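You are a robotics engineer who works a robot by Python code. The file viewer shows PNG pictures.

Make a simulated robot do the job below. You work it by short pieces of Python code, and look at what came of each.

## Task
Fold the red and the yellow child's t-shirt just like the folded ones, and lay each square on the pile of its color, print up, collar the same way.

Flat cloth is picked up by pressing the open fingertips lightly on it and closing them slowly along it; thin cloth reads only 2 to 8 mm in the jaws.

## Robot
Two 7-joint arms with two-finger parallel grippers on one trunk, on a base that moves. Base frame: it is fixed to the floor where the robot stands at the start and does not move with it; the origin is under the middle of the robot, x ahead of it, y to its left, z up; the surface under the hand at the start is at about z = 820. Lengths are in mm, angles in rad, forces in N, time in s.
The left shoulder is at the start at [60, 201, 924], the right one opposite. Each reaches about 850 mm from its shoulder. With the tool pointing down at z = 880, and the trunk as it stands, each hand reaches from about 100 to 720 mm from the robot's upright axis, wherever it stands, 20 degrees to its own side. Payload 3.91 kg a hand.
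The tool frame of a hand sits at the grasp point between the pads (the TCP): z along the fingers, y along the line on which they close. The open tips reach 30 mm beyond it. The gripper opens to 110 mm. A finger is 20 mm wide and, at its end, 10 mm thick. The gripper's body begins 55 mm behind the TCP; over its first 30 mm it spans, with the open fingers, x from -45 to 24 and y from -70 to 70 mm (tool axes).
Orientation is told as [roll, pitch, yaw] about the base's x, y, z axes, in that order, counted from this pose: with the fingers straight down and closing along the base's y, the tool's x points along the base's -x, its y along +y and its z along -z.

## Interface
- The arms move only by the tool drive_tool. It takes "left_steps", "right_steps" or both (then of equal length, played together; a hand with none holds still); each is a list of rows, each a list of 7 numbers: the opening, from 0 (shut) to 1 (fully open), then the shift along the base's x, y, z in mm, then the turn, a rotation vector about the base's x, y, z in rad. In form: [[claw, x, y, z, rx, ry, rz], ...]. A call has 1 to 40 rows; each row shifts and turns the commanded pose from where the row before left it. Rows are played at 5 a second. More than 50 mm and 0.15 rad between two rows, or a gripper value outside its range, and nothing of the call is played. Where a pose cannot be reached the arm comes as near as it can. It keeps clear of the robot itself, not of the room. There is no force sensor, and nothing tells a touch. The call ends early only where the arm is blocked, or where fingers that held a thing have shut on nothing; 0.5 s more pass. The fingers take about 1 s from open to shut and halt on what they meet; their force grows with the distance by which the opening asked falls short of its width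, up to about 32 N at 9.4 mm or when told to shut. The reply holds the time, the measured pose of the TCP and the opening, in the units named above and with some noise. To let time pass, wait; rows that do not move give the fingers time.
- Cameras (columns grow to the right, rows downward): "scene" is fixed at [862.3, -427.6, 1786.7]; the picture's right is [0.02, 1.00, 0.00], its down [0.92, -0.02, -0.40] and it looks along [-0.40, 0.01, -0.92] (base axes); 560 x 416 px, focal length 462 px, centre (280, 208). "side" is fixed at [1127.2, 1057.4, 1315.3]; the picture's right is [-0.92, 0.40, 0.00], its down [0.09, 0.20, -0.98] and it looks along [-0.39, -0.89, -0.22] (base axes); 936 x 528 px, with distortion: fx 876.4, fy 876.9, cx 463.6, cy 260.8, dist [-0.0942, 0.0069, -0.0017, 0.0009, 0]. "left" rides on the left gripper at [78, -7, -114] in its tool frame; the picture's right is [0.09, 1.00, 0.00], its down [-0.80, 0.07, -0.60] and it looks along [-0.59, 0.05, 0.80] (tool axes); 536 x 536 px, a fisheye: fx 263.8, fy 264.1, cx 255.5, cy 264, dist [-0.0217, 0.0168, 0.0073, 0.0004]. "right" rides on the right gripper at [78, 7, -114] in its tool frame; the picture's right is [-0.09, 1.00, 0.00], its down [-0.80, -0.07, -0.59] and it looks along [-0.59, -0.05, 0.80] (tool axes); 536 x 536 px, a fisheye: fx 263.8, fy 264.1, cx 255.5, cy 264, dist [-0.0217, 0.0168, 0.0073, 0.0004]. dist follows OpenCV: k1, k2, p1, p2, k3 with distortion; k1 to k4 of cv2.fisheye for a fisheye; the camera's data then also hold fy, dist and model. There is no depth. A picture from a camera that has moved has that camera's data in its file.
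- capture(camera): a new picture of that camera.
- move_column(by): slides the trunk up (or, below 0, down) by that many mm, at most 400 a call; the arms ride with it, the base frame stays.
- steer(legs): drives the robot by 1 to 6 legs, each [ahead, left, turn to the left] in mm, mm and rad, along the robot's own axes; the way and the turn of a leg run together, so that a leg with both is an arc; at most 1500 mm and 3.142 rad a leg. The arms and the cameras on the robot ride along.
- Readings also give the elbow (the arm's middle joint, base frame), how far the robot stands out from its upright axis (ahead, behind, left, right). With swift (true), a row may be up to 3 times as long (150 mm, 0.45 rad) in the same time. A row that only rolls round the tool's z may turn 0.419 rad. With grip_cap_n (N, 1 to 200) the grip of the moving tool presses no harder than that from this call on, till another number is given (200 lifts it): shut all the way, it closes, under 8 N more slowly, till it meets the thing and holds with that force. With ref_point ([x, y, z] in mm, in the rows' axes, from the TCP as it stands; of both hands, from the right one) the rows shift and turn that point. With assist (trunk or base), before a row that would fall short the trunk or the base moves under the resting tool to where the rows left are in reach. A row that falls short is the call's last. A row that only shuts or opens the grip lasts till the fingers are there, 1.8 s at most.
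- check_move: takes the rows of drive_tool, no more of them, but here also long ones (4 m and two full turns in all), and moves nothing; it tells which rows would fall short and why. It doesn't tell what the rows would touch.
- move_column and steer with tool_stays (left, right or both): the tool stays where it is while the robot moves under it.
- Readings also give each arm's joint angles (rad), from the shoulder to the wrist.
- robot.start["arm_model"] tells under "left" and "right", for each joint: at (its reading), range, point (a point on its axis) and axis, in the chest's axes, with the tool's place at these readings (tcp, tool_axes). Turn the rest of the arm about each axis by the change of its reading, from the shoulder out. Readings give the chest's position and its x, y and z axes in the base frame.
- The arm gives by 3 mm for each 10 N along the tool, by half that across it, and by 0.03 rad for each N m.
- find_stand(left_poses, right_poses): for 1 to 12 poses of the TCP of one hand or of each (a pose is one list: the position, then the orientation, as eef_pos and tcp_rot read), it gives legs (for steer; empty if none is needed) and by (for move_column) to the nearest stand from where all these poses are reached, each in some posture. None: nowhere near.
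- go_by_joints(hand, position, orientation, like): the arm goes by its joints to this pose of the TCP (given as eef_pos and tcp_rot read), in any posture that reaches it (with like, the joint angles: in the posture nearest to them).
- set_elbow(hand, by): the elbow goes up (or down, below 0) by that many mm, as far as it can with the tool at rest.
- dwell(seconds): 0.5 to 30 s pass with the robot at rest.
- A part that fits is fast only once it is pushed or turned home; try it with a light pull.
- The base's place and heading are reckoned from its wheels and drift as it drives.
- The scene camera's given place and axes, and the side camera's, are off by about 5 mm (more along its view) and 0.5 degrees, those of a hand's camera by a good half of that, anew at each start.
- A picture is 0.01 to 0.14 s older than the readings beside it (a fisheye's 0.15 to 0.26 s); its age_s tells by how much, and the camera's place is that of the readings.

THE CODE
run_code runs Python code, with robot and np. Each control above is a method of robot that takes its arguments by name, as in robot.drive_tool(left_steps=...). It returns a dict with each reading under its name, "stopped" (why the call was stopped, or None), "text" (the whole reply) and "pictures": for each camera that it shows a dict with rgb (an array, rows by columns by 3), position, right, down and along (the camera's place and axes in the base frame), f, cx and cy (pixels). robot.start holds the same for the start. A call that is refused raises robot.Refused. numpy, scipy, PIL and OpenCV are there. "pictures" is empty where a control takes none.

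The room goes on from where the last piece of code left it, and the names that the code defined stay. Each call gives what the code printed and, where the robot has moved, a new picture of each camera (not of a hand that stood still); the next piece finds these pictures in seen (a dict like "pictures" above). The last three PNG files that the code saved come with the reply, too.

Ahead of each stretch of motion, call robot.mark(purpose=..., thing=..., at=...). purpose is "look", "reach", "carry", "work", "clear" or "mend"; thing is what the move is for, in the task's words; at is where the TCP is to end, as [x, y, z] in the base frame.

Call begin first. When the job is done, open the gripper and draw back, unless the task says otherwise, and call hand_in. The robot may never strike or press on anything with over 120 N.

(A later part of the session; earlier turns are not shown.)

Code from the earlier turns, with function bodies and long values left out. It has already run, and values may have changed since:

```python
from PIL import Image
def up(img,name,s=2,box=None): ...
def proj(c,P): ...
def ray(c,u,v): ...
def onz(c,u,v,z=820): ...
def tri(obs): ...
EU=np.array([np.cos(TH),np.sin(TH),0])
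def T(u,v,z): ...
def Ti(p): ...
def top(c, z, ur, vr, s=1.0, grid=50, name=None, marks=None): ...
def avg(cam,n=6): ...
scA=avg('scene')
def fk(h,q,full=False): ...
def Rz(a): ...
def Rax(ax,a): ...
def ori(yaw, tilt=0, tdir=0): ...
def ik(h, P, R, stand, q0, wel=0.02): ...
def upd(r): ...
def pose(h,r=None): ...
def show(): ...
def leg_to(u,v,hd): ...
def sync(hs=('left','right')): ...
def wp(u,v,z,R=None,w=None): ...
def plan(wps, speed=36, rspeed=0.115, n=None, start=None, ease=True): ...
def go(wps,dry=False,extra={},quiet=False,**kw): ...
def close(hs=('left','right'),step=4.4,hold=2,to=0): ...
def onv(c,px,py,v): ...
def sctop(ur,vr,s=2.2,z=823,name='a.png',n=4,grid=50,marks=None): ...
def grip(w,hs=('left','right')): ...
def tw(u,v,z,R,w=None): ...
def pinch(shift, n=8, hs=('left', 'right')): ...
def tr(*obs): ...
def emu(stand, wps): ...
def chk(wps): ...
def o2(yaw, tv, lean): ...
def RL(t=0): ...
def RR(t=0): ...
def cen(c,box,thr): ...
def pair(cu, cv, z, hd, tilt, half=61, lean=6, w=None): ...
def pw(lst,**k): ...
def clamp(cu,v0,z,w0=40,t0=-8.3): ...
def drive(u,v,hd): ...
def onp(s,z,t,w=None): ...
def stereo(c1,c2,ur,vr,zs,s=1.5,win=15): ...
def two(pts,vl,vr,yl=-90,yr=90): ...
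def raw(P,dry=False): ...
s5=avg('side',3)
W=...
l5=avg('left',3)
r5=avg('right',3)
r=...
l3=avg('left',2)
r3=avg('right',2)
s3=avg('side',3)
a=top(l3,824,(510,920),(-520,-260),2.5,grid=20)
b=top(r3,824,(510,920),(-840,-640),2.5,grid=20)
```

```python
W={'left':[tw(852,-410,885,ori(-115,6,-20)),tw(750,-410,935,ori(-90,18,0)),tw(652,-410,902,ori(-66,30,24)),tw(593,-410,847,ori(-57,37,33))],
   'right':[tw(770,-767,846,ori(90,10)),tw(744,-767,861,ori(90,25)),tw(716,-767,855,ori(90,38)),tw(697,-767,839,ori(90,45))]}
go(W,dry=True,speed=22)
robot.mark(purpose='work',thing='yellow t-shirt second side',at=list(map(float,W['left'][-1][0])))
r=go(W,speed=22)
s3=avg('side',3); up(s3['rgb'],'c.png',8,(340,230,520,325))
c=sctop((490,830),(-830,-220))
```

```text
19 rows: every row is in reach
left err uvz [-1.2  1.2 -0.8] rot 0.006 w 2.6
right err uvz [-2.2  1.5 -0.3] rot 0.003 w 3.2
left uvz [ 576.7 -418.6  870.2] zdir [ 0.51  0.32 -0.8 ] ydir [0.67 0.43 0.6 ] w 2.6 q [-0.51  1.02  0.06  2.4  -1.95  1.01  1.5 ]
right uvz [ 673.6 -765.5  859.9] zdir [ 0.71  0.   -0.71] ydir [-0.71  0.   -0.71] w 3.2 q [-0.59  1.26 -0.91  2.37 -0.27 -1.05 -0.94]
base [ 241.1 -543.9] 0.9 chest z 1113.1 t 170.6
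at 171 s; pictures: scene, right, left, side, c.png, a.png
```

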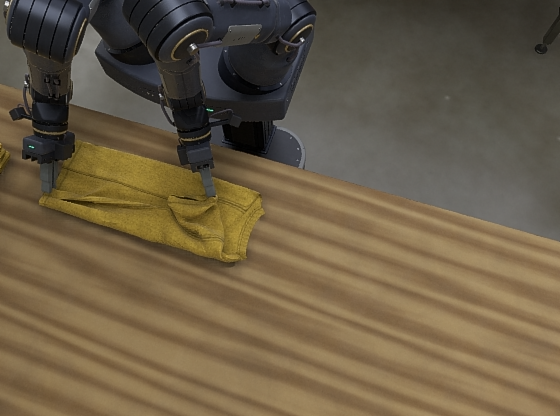

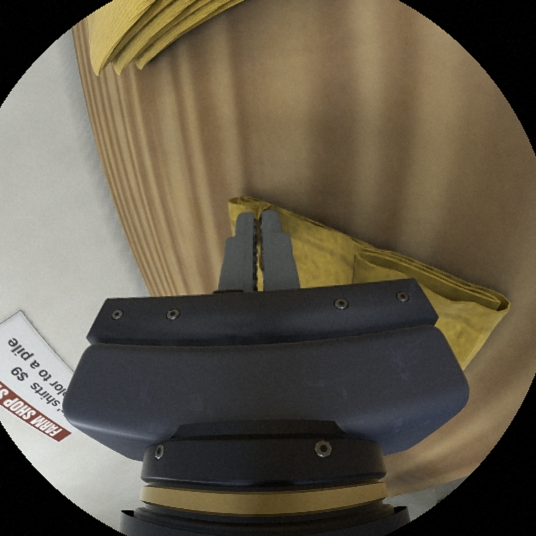

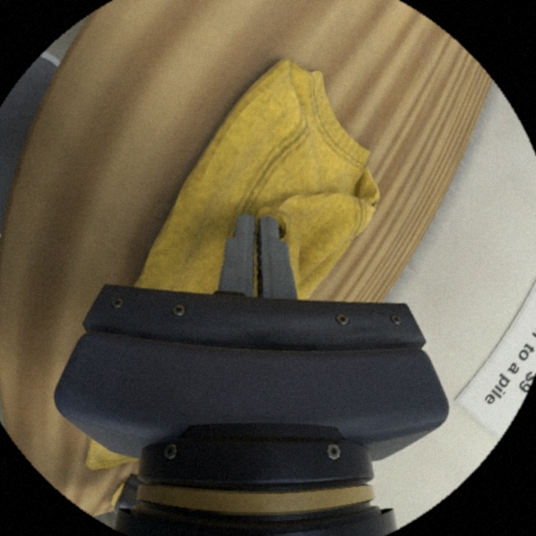

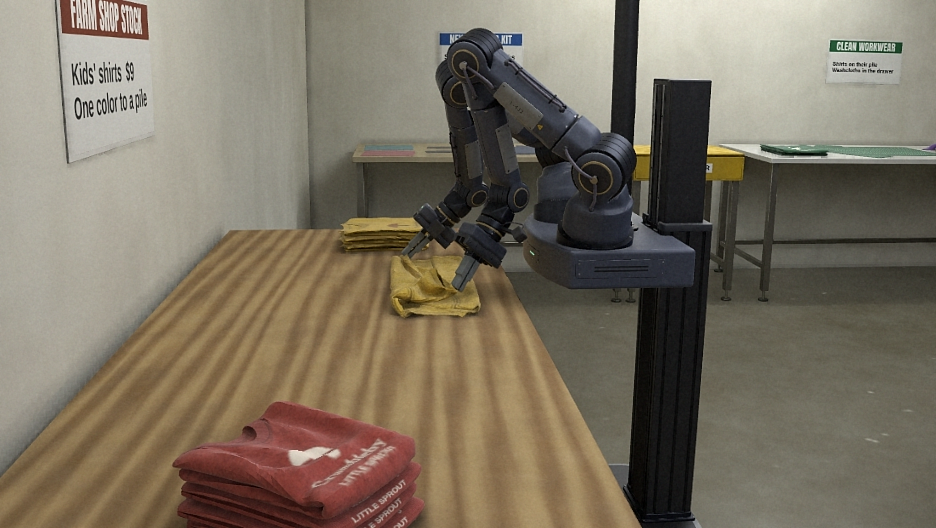

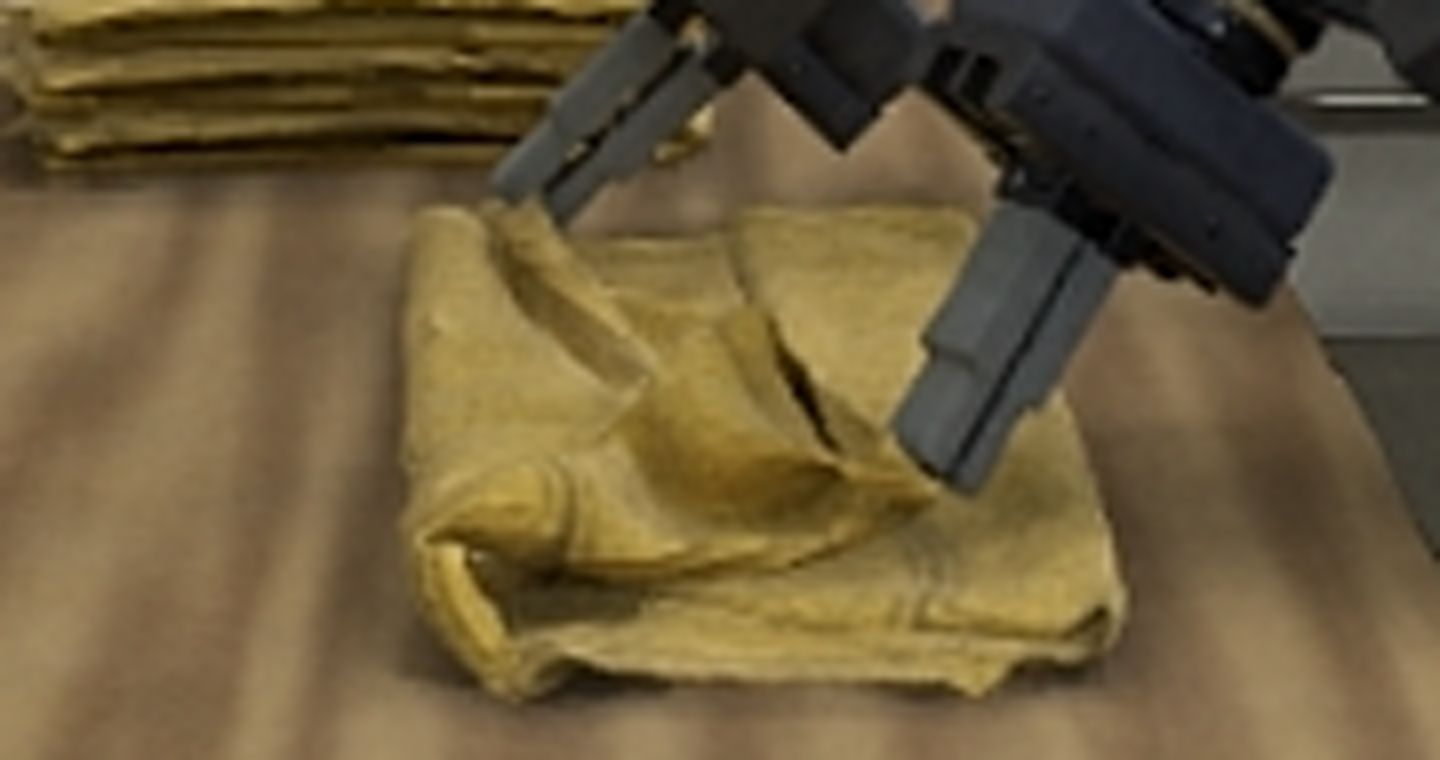

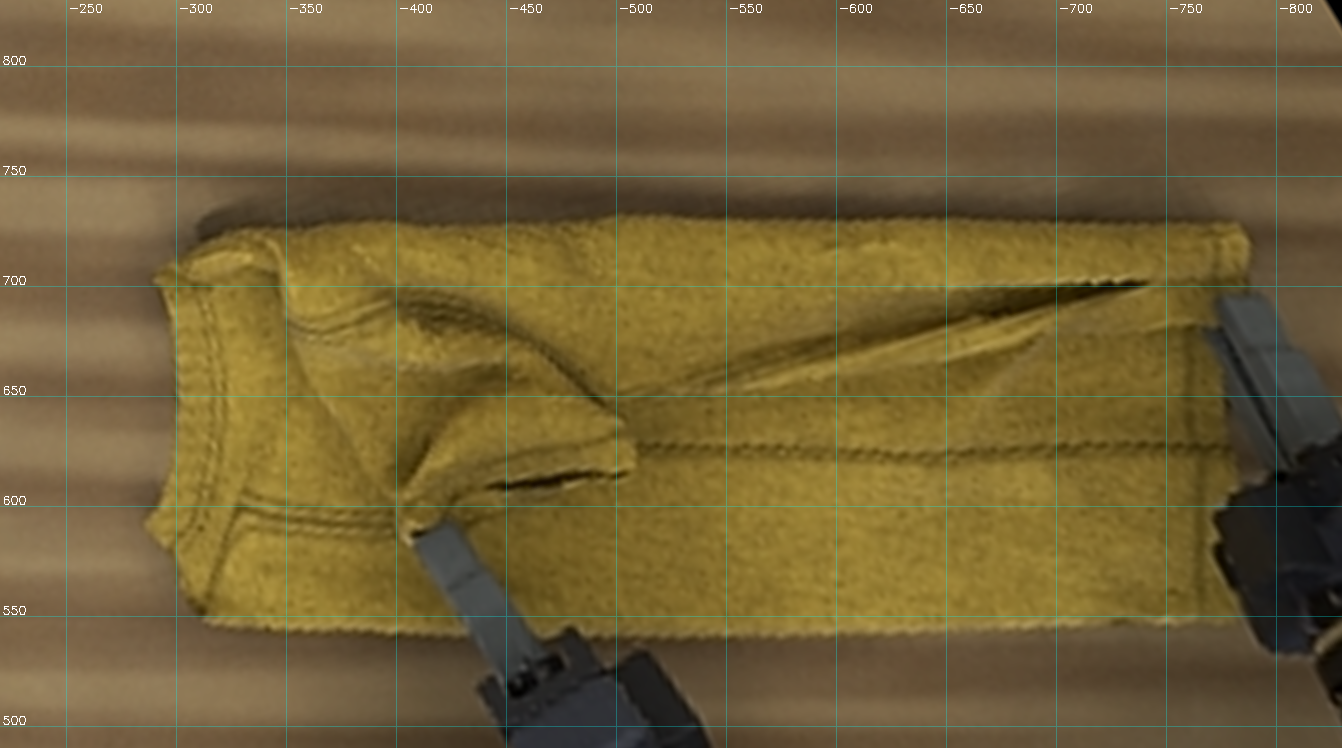

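```python
W={'left':[tw(576,-420,866,ori(-57,33,33),24),tw(572,-424,903,ori(-65,22,25),28),tw(600,-450,950,ori(-85,8,0),32)],
   'right':[tw(673,-767,856,ori(90,43),24),tw(640,-767,896,ori(88,28),28),tw(605,-765,945,ori(70,8),30)]}
go(W,dry=True,speed=25)
robot.mark(purpose='clear',thing='yellow t-shirt',at=list(map(float,W['left'][-1][0])))
grip(22)
r=go(W,speed=25)
s3=avg('side',3); up(s3['rgb'],'c.png',9,(360,240,510,325))
c=sctop((490,830),(-830,-220))
l6=avg('left',3); r6=avg('right',3)
up(np.hstack([l6['rgb'][30:300,130:420],r6['rgb'][60:330,100:390]]),'b.png',3)
```

```text
10 rows: every row is in reach
left err uvz [-1.2  1.2 -0.7] rot 0.003 w 31.4
right err uvz [-2.2  2.1 -0.6] rot 0.003 w 30.1
left uvz [ 594.7 -448.8  979. ] zdir [ 0.14 -0.   -0.99] ydir [0.99 0.09 0.14] w 31.4 q [-0.13  0.48  0.38  2.2  -0.89  0.73 -0.3 ]
right uvz [ 598.6 -762.9  974.1] zdir [ 0.14 -0.   -0.99] ydir [-0.93  0.34 -0.13] w 30.1 q [-0.32  0.28 -0.35  2.28 -0.55  0.51 -0.78]
base [ 241.1 -543.9] 0.9 chest z 1113.0 t 178.2
at 178 s; pictures: scene, right, left, side, c.png, a.png, b.png
```

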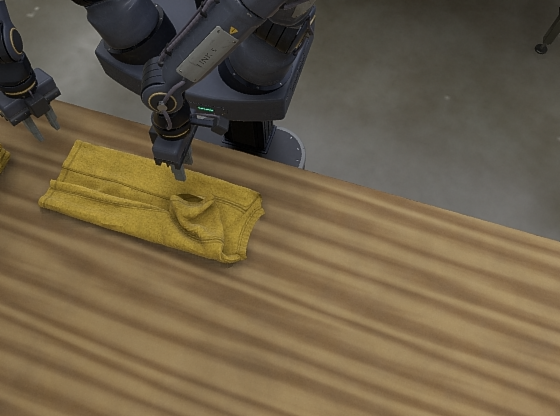

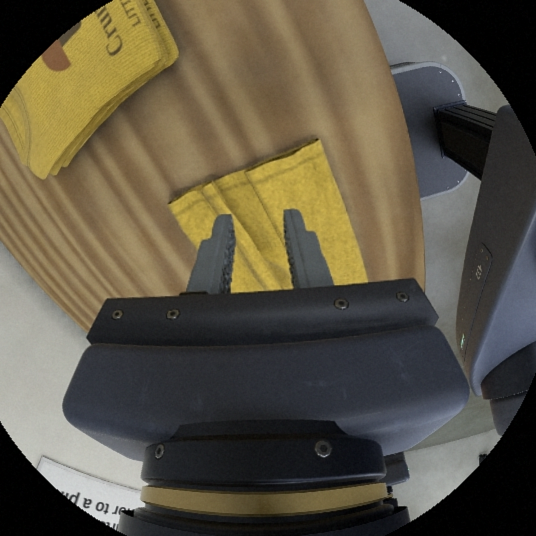

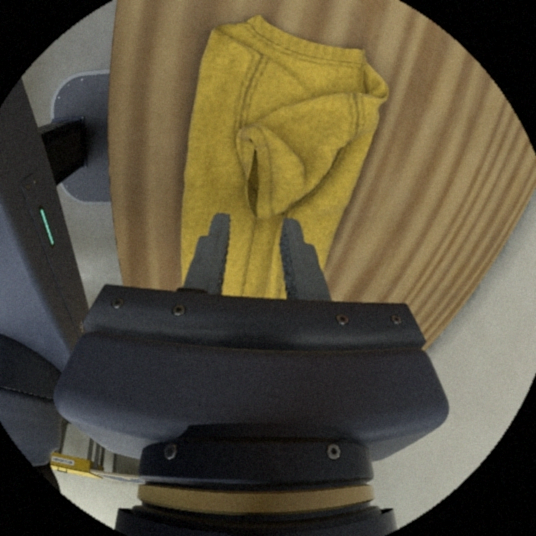

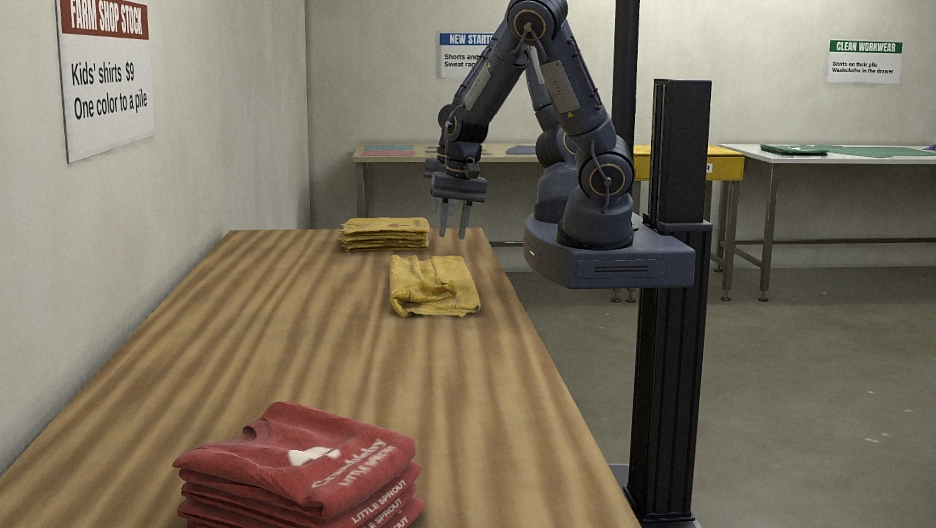

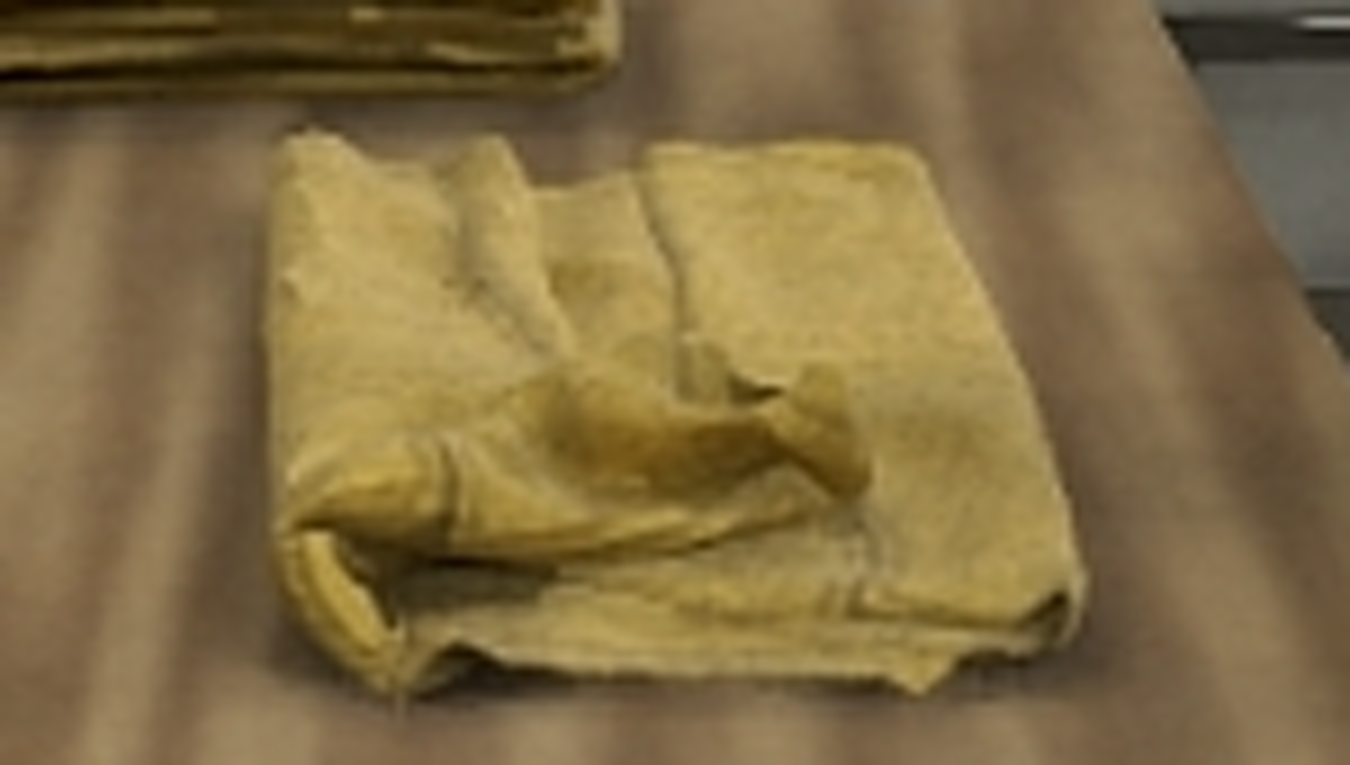

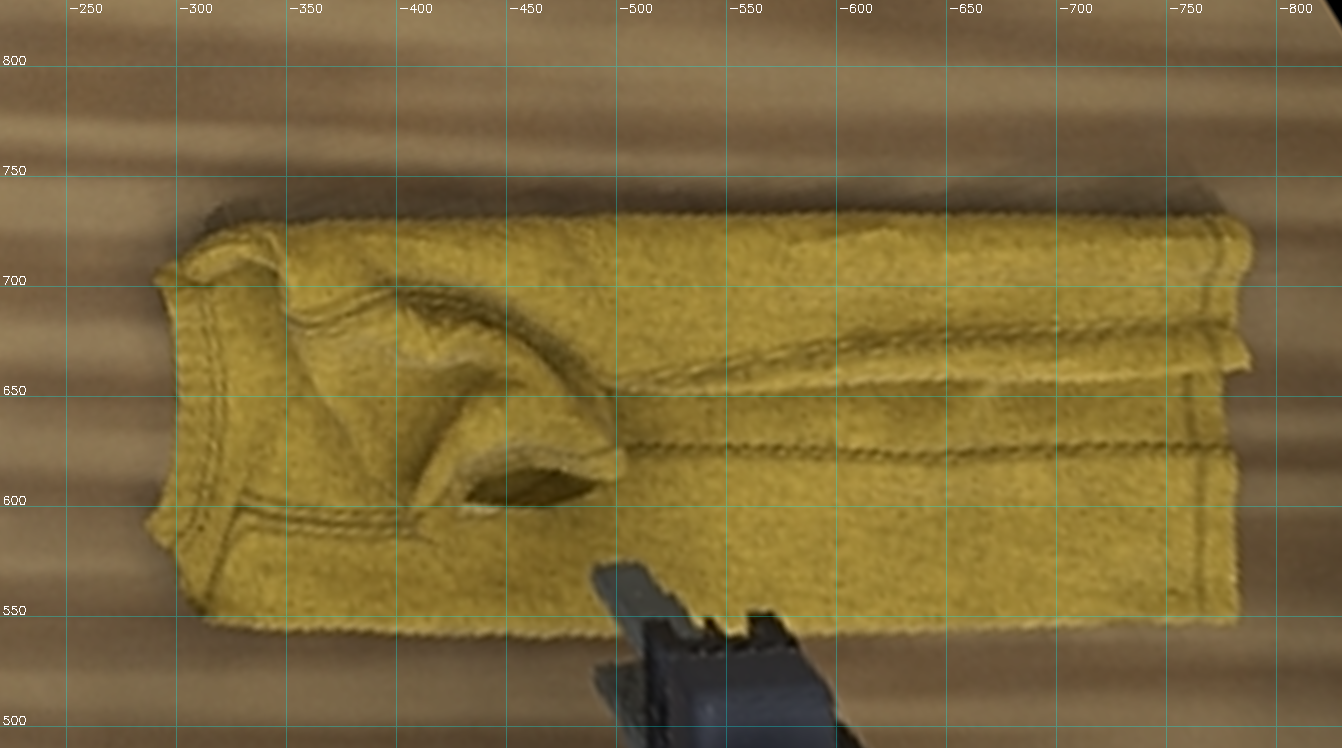

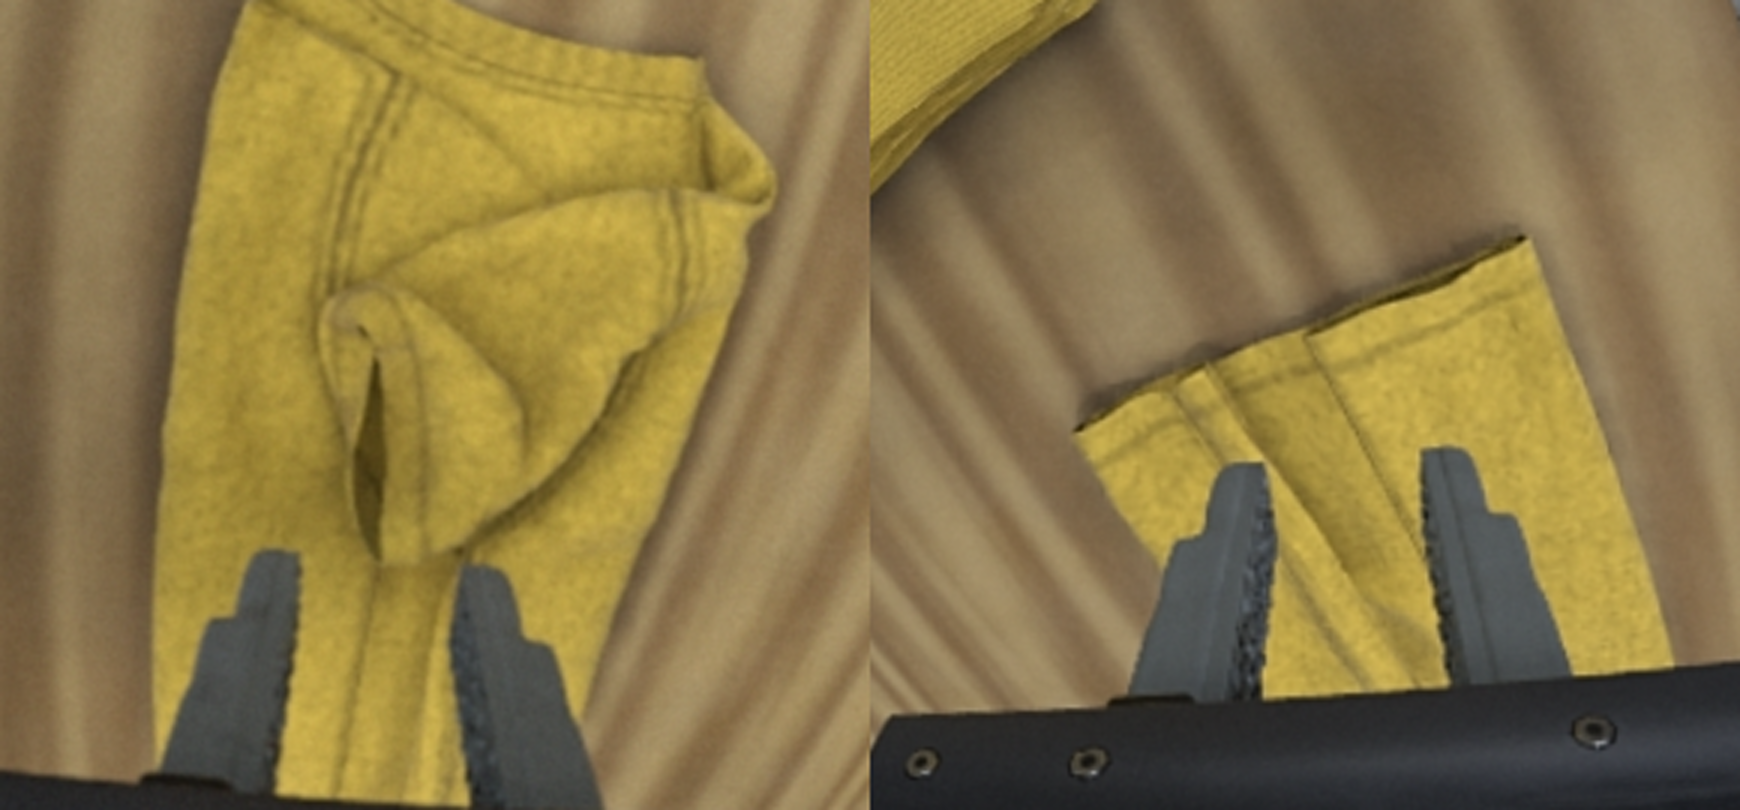

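```python
up(c['rgb'],'a.png',11,(160,180,275,275)); up(l6['rgb'],'b.png',5.5,(180,10,400,235))
def sp(u,v,z=823): return proj(c,T(u,v,z))
print('cuff low corner',tr((l6,257,217),(c,*sp(613,-503))))
print('cuff top',tr((l6,250,138),(c,*sp(600,-430))))
print('seam top',tr((l6,353,94),(c,*sp(683,-353))))
print('near seam top',tr((l6,262,54),(c,*sp(600,-329))))
print('shoulder loop',tr((l6,386,97),(c,*sp(722,-340))))
print('collar far',tr((l6,362,50),(c,*sp(703,-290))),'collar near',tr((l6,260,15),(c,*sp(592,-286))))
print('armpit',tr((l6,286,213),(c,*sp(652,-495))))
```

```text
cuff low corner (array([ 622.2, -492.6,  847.7]), 0.7)
cuff top (array([ 604.2, -419. ,  837.5]), 6.4)
seam top (array([ 689.5, -346.6,  846.6]), 1.0)
near seam top (array([ 600.4, -328.3,  824.7]), 0.4)
shoulder loop (array([ 727.5, -335.3,  844.8]), 0.1)
collar far (array([ 701.5, -290.6,  818. ]), 0.2) collar near (array([ 591.1, -286.8,  820. ]), 0.5)
armpit (array([ 656.3, -489.5,  836. ]), 0.5)
at 178 s; pictures: a.png, b.png
```

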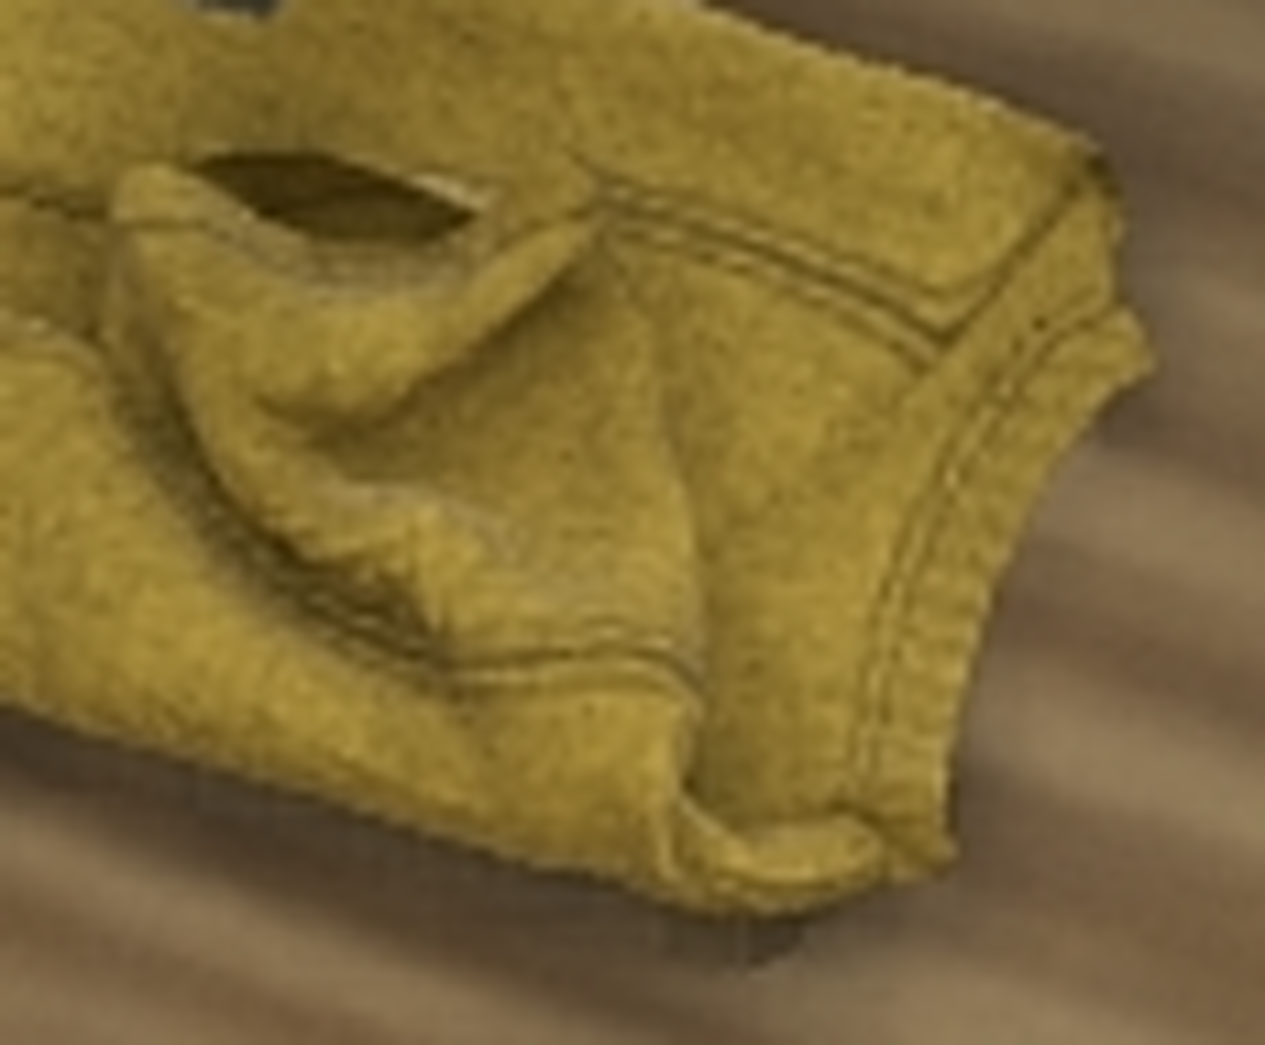

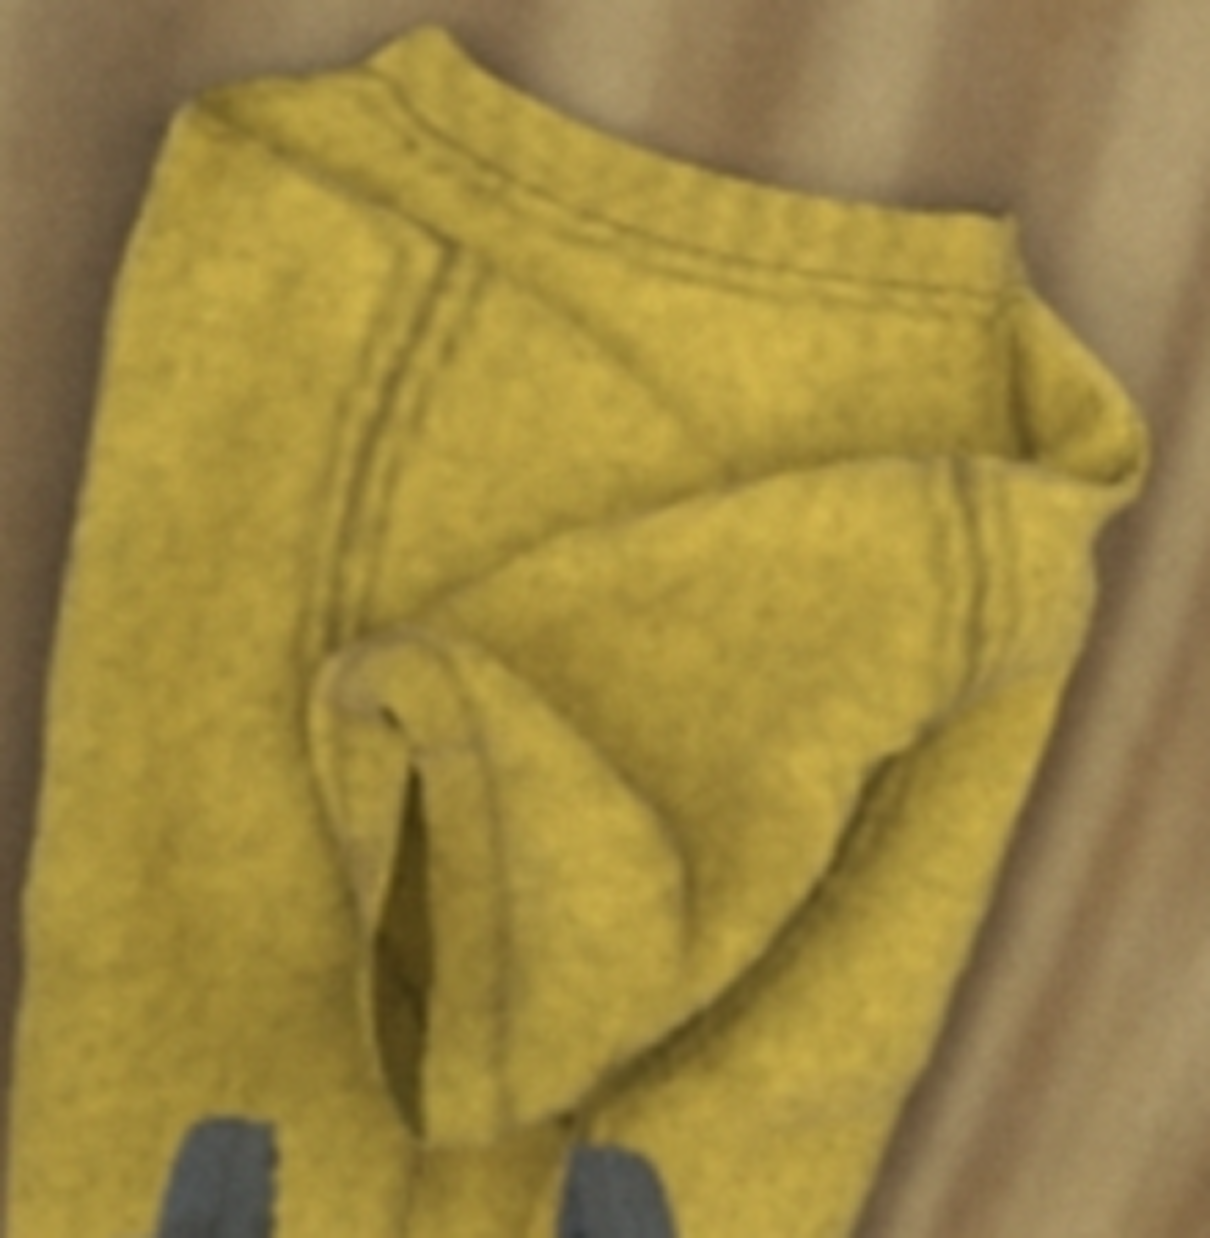

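```python
Rb=ori(-170,0)
W={'left':[tw(660,-442,905,ori(-150),40),tw(672,-438,855,Rb,40),tw(660,-437,841,Rb,40),tw(620,-432,837,ori(-170,6,0),40),tw(580,-427,837,ori(-170,10,0),40),tw(566,-426,857,ori(-170,10,0),40),tw(600,-480,930,ori(-172,4,0),34)]}
go(W,dry=True,speed=18)
robot.mark(purpose='mend',thing='curled sleeve of the yellow t-shirt',at=list(map(float,W['left'][4][0])))
r=go(W,speed=18)
s3=avg('side',3); up(s3['rgb'],'c.png',9,(360,240,510,325))
c=sctop((490,830),(-830,-220))
l7=avg('left',3); top(l7,835,(500,780),(-820,-260),2.5,grid=20,name='b.png');
```

```text
28 rows: every row is in reach
left err uvz [-1.8  0.8 -0.7] rot 0.001 w 33.6
left uvz [ 596.2 -479.2  959.2] zdir [ 0.07  0.   -1.  ] ydir [ 0.14 -0.99  0.01] w 33.6 q [ 0.02  0.68  0.63  2.13 -1.02  0.88 -1.66]
right uvz [ 598.5 -763.3  974.5] zdir [ 0.14 -0.   -0.99] ydir [-0.93  0.34 -0.13] w 30.1 q [-0.32  0.27 -0.35  2.28 -0.55  0.51 -0.78]
base [ 241.1 -543.9] 0.9 chest z 1112.7 t 184.7
at 185 s; pictures: scene, left, side, c.png, a.png, b.png
```

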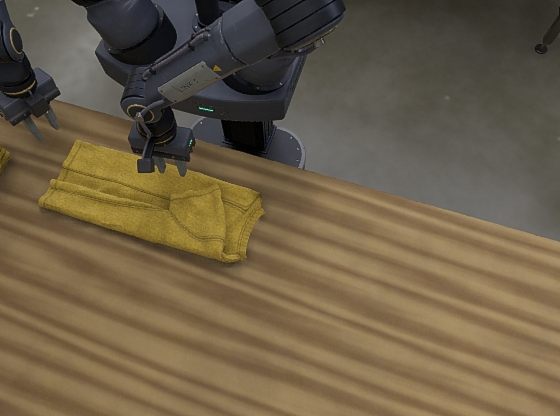

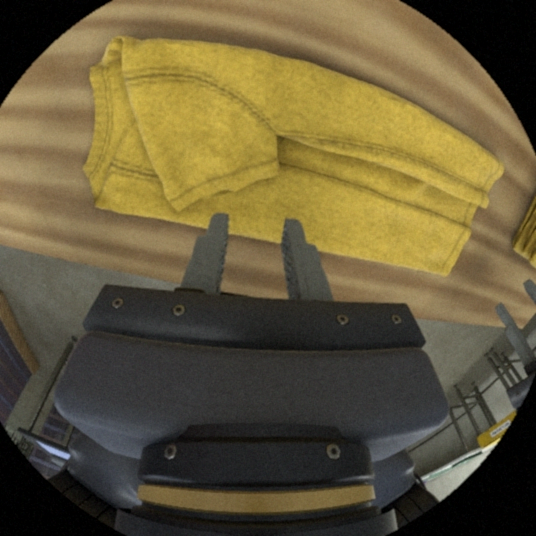

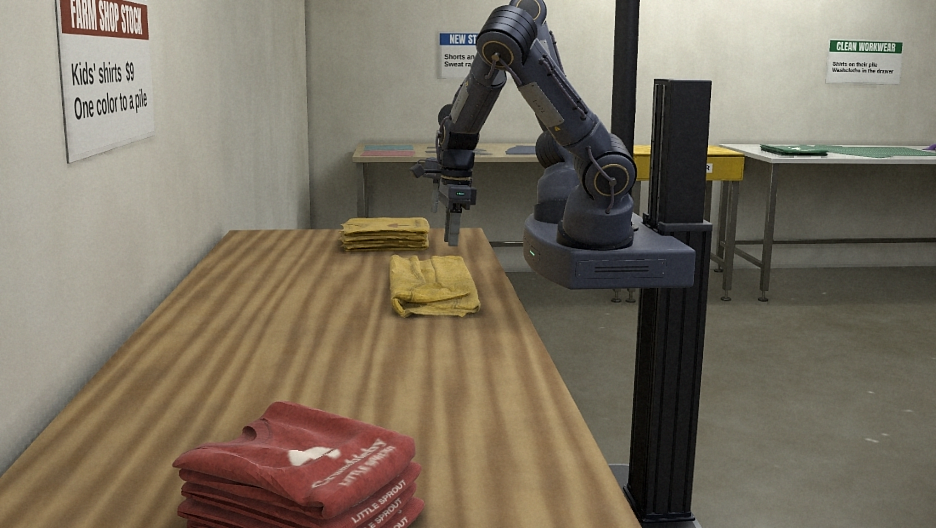

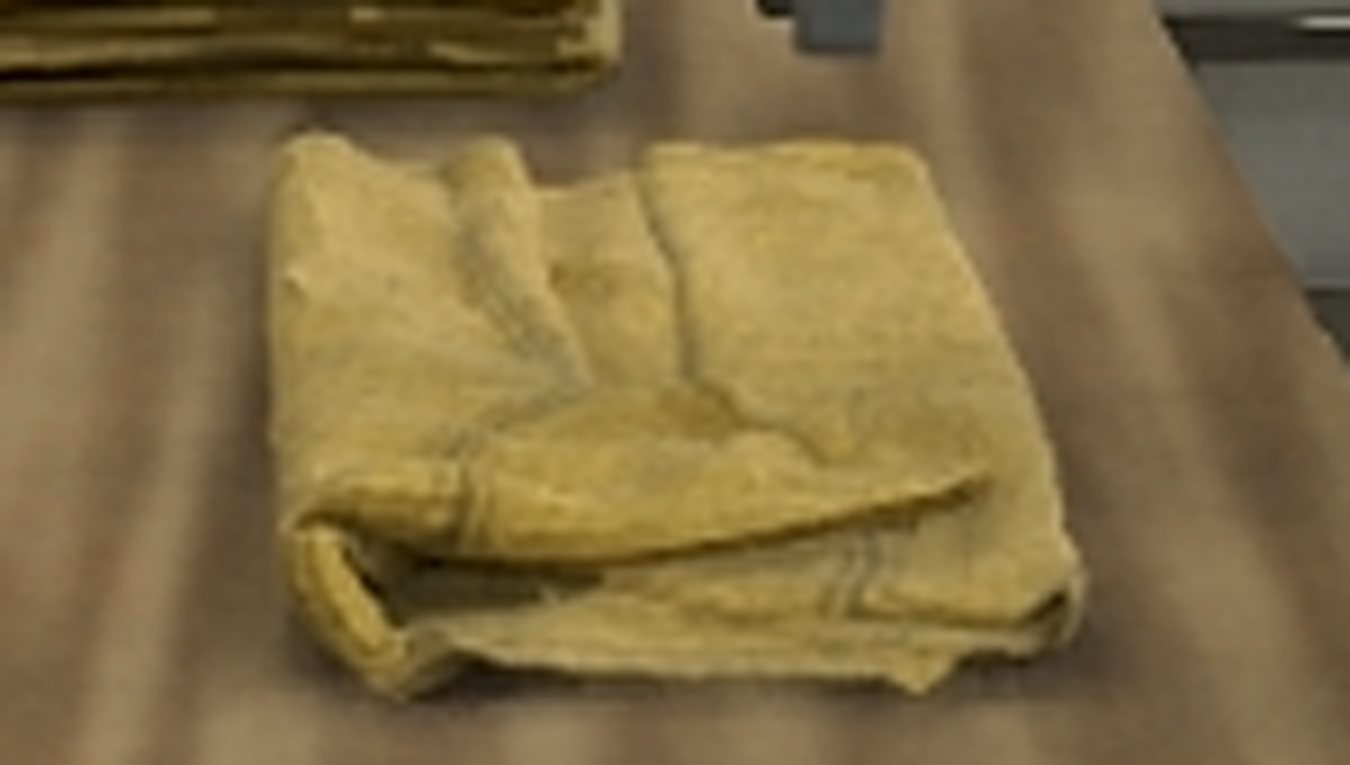

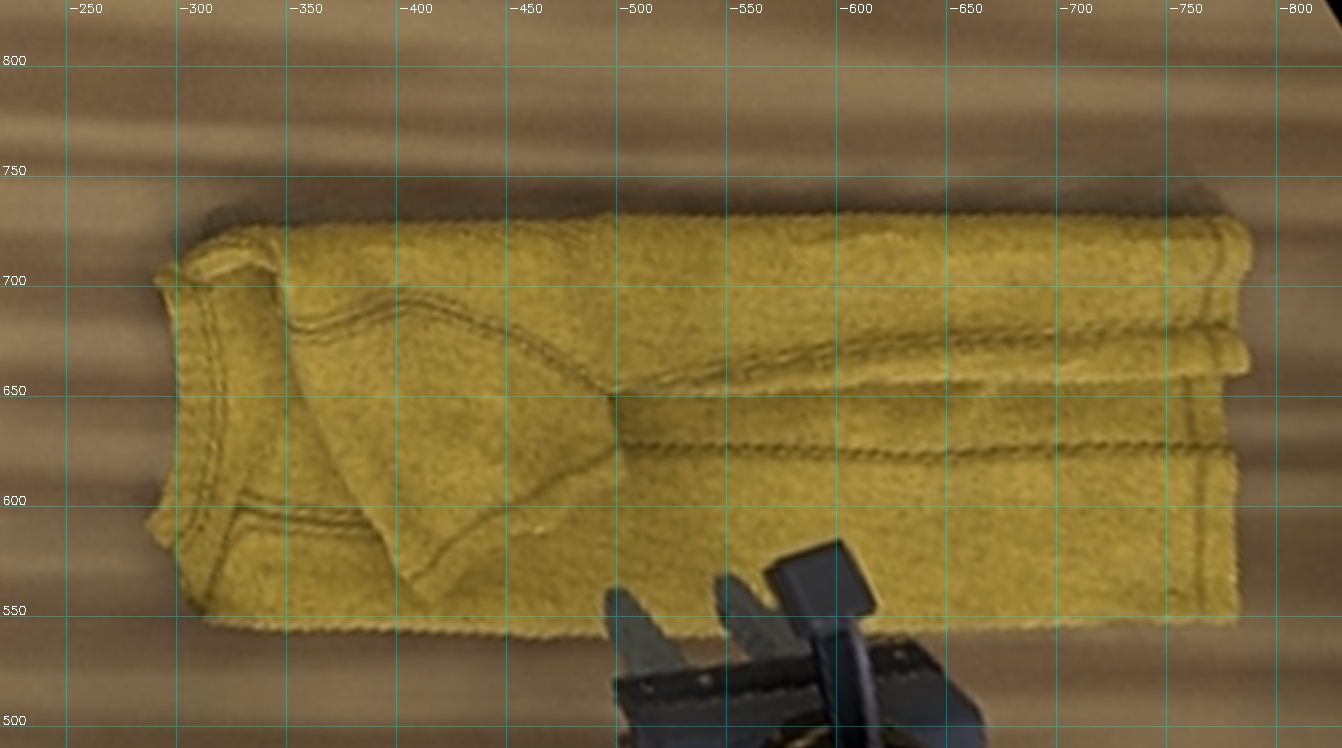

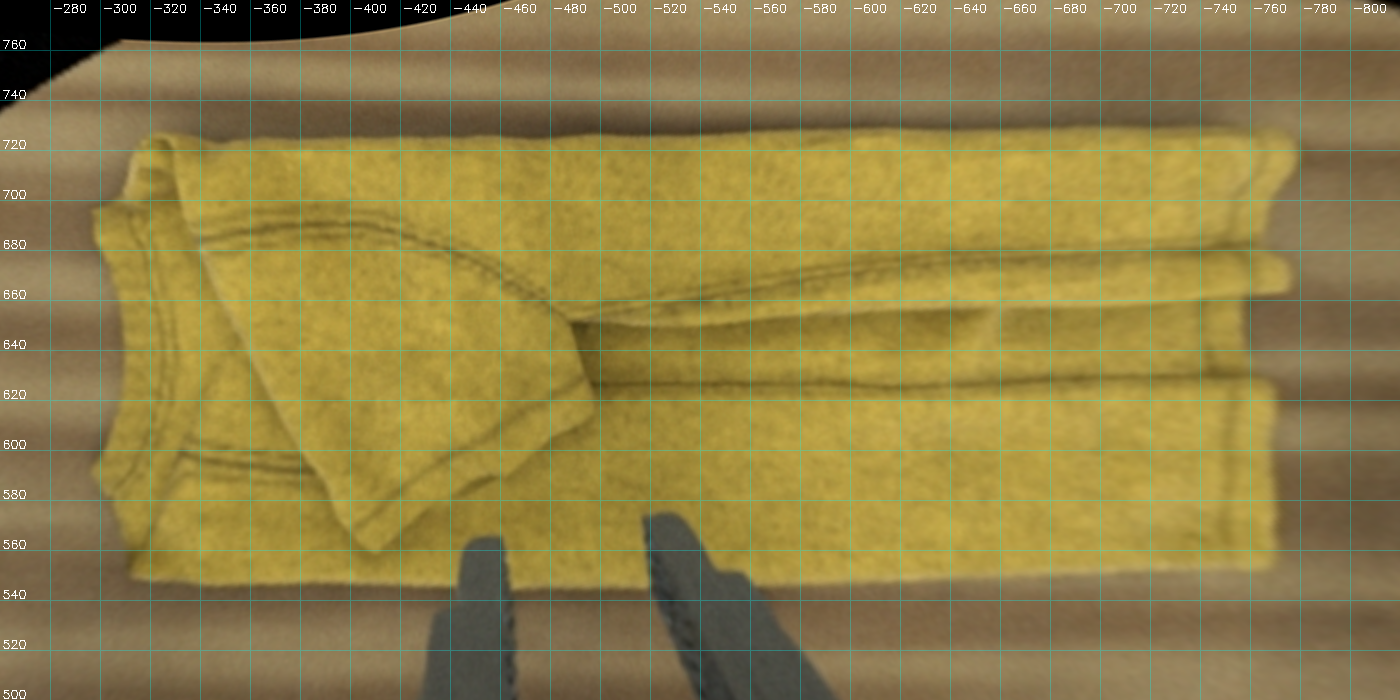

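```python
W={'left':[tw(690,-660,925,ori(-178,3,180),30),tw(706,-760,862,RL(),28)],'right':[tw(576,-762,915,ori(25,6,0),29),tw(576,-758,862,RR(),28)]}
go(W,dry=True)
arc=[(-722,885,-5),(-645,958,-12),(-540,985,-20),(-436,954,-28),(-369,890,-35),(-343,850,-40)]
W2={'left':W['left']+[tw(706,-748,822,RL())]+[tw(705,v,z,RL(t)) for v,z,t in arc],'right':W['right']+[tw(576,-746,822,RR())]+[tw(574,v,z,RR(t)) for v,z,t in arc]}
go(W2,dry=True,speed=38,rspeed=0.135)
```

```text
13 rows: every row is in reach
27 rows: every row is in reach
at 185 s; pictures: scene, side
```

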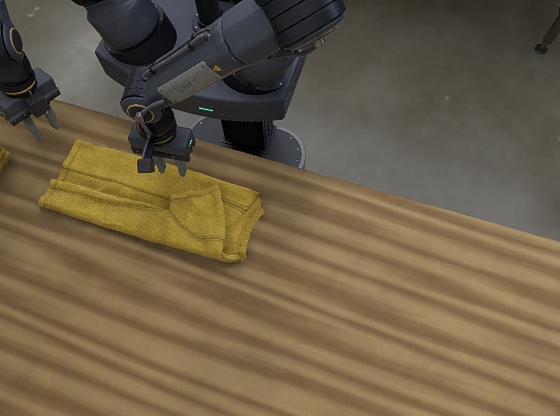

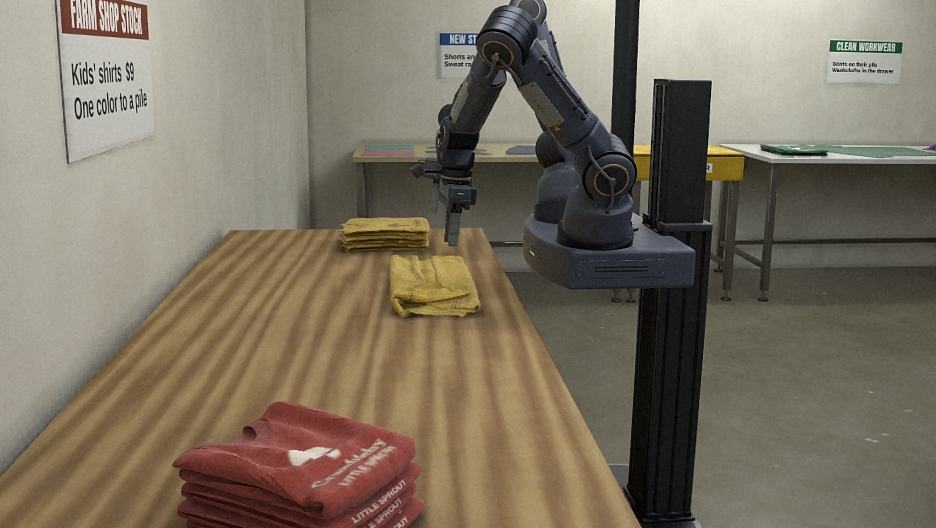

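```python
robot.mark(purpose='reach',thing='hem of the yellow t-shirt',at=list(map(float,T(706,-760,852))))
r=go(W)
l8=avg('left',2); r8=avg('right',2)
a=top(l8,830,(520,760),(-830,-670),3.5,grid=20); b=top(r8,830,(520,760),(-830,-670),3.5,grid=20)
Image.fromarray(np.hstack([a,b])).save('a.png')
ym=[(852,-915),(852,-1020),(625,-890),(625,-1070)]
Image.fromarray(np.hstack([top(k,880,(580,900),(-1130,-830),2.2,grid=50) for k in (l8,r8,r6)])).save('b.png')
```

```text
left err uvz [-0.9  1.9 -0.3] rot 0.003 w 27.5
right err uvz [-1.9  1.4 -0.8] rot 0.007 w 30.1
left uvz [ 708.2 -758.1  891.5] zdir [-0.11 -0.   -0.99] ydir [-0. -1.  0.] w 27.5 q [-0.52  1.52  0.62  0.82 -0.86  1.33 -2.05]
right uvz [ 571.  -756.6  891. ] zdir [ 0.1   0.   -0.99] ydir [-0.01  1.    0.  ] w 30.1 q [-0.41  0.6  -0.57  2.38 -0.28  0.11  0.22]
base [ 241.1 -543.9] 0.9 chest z 1112.7 t 188.9
at 189 s; pictures: scene, right, left, side, a.png, b.png
```

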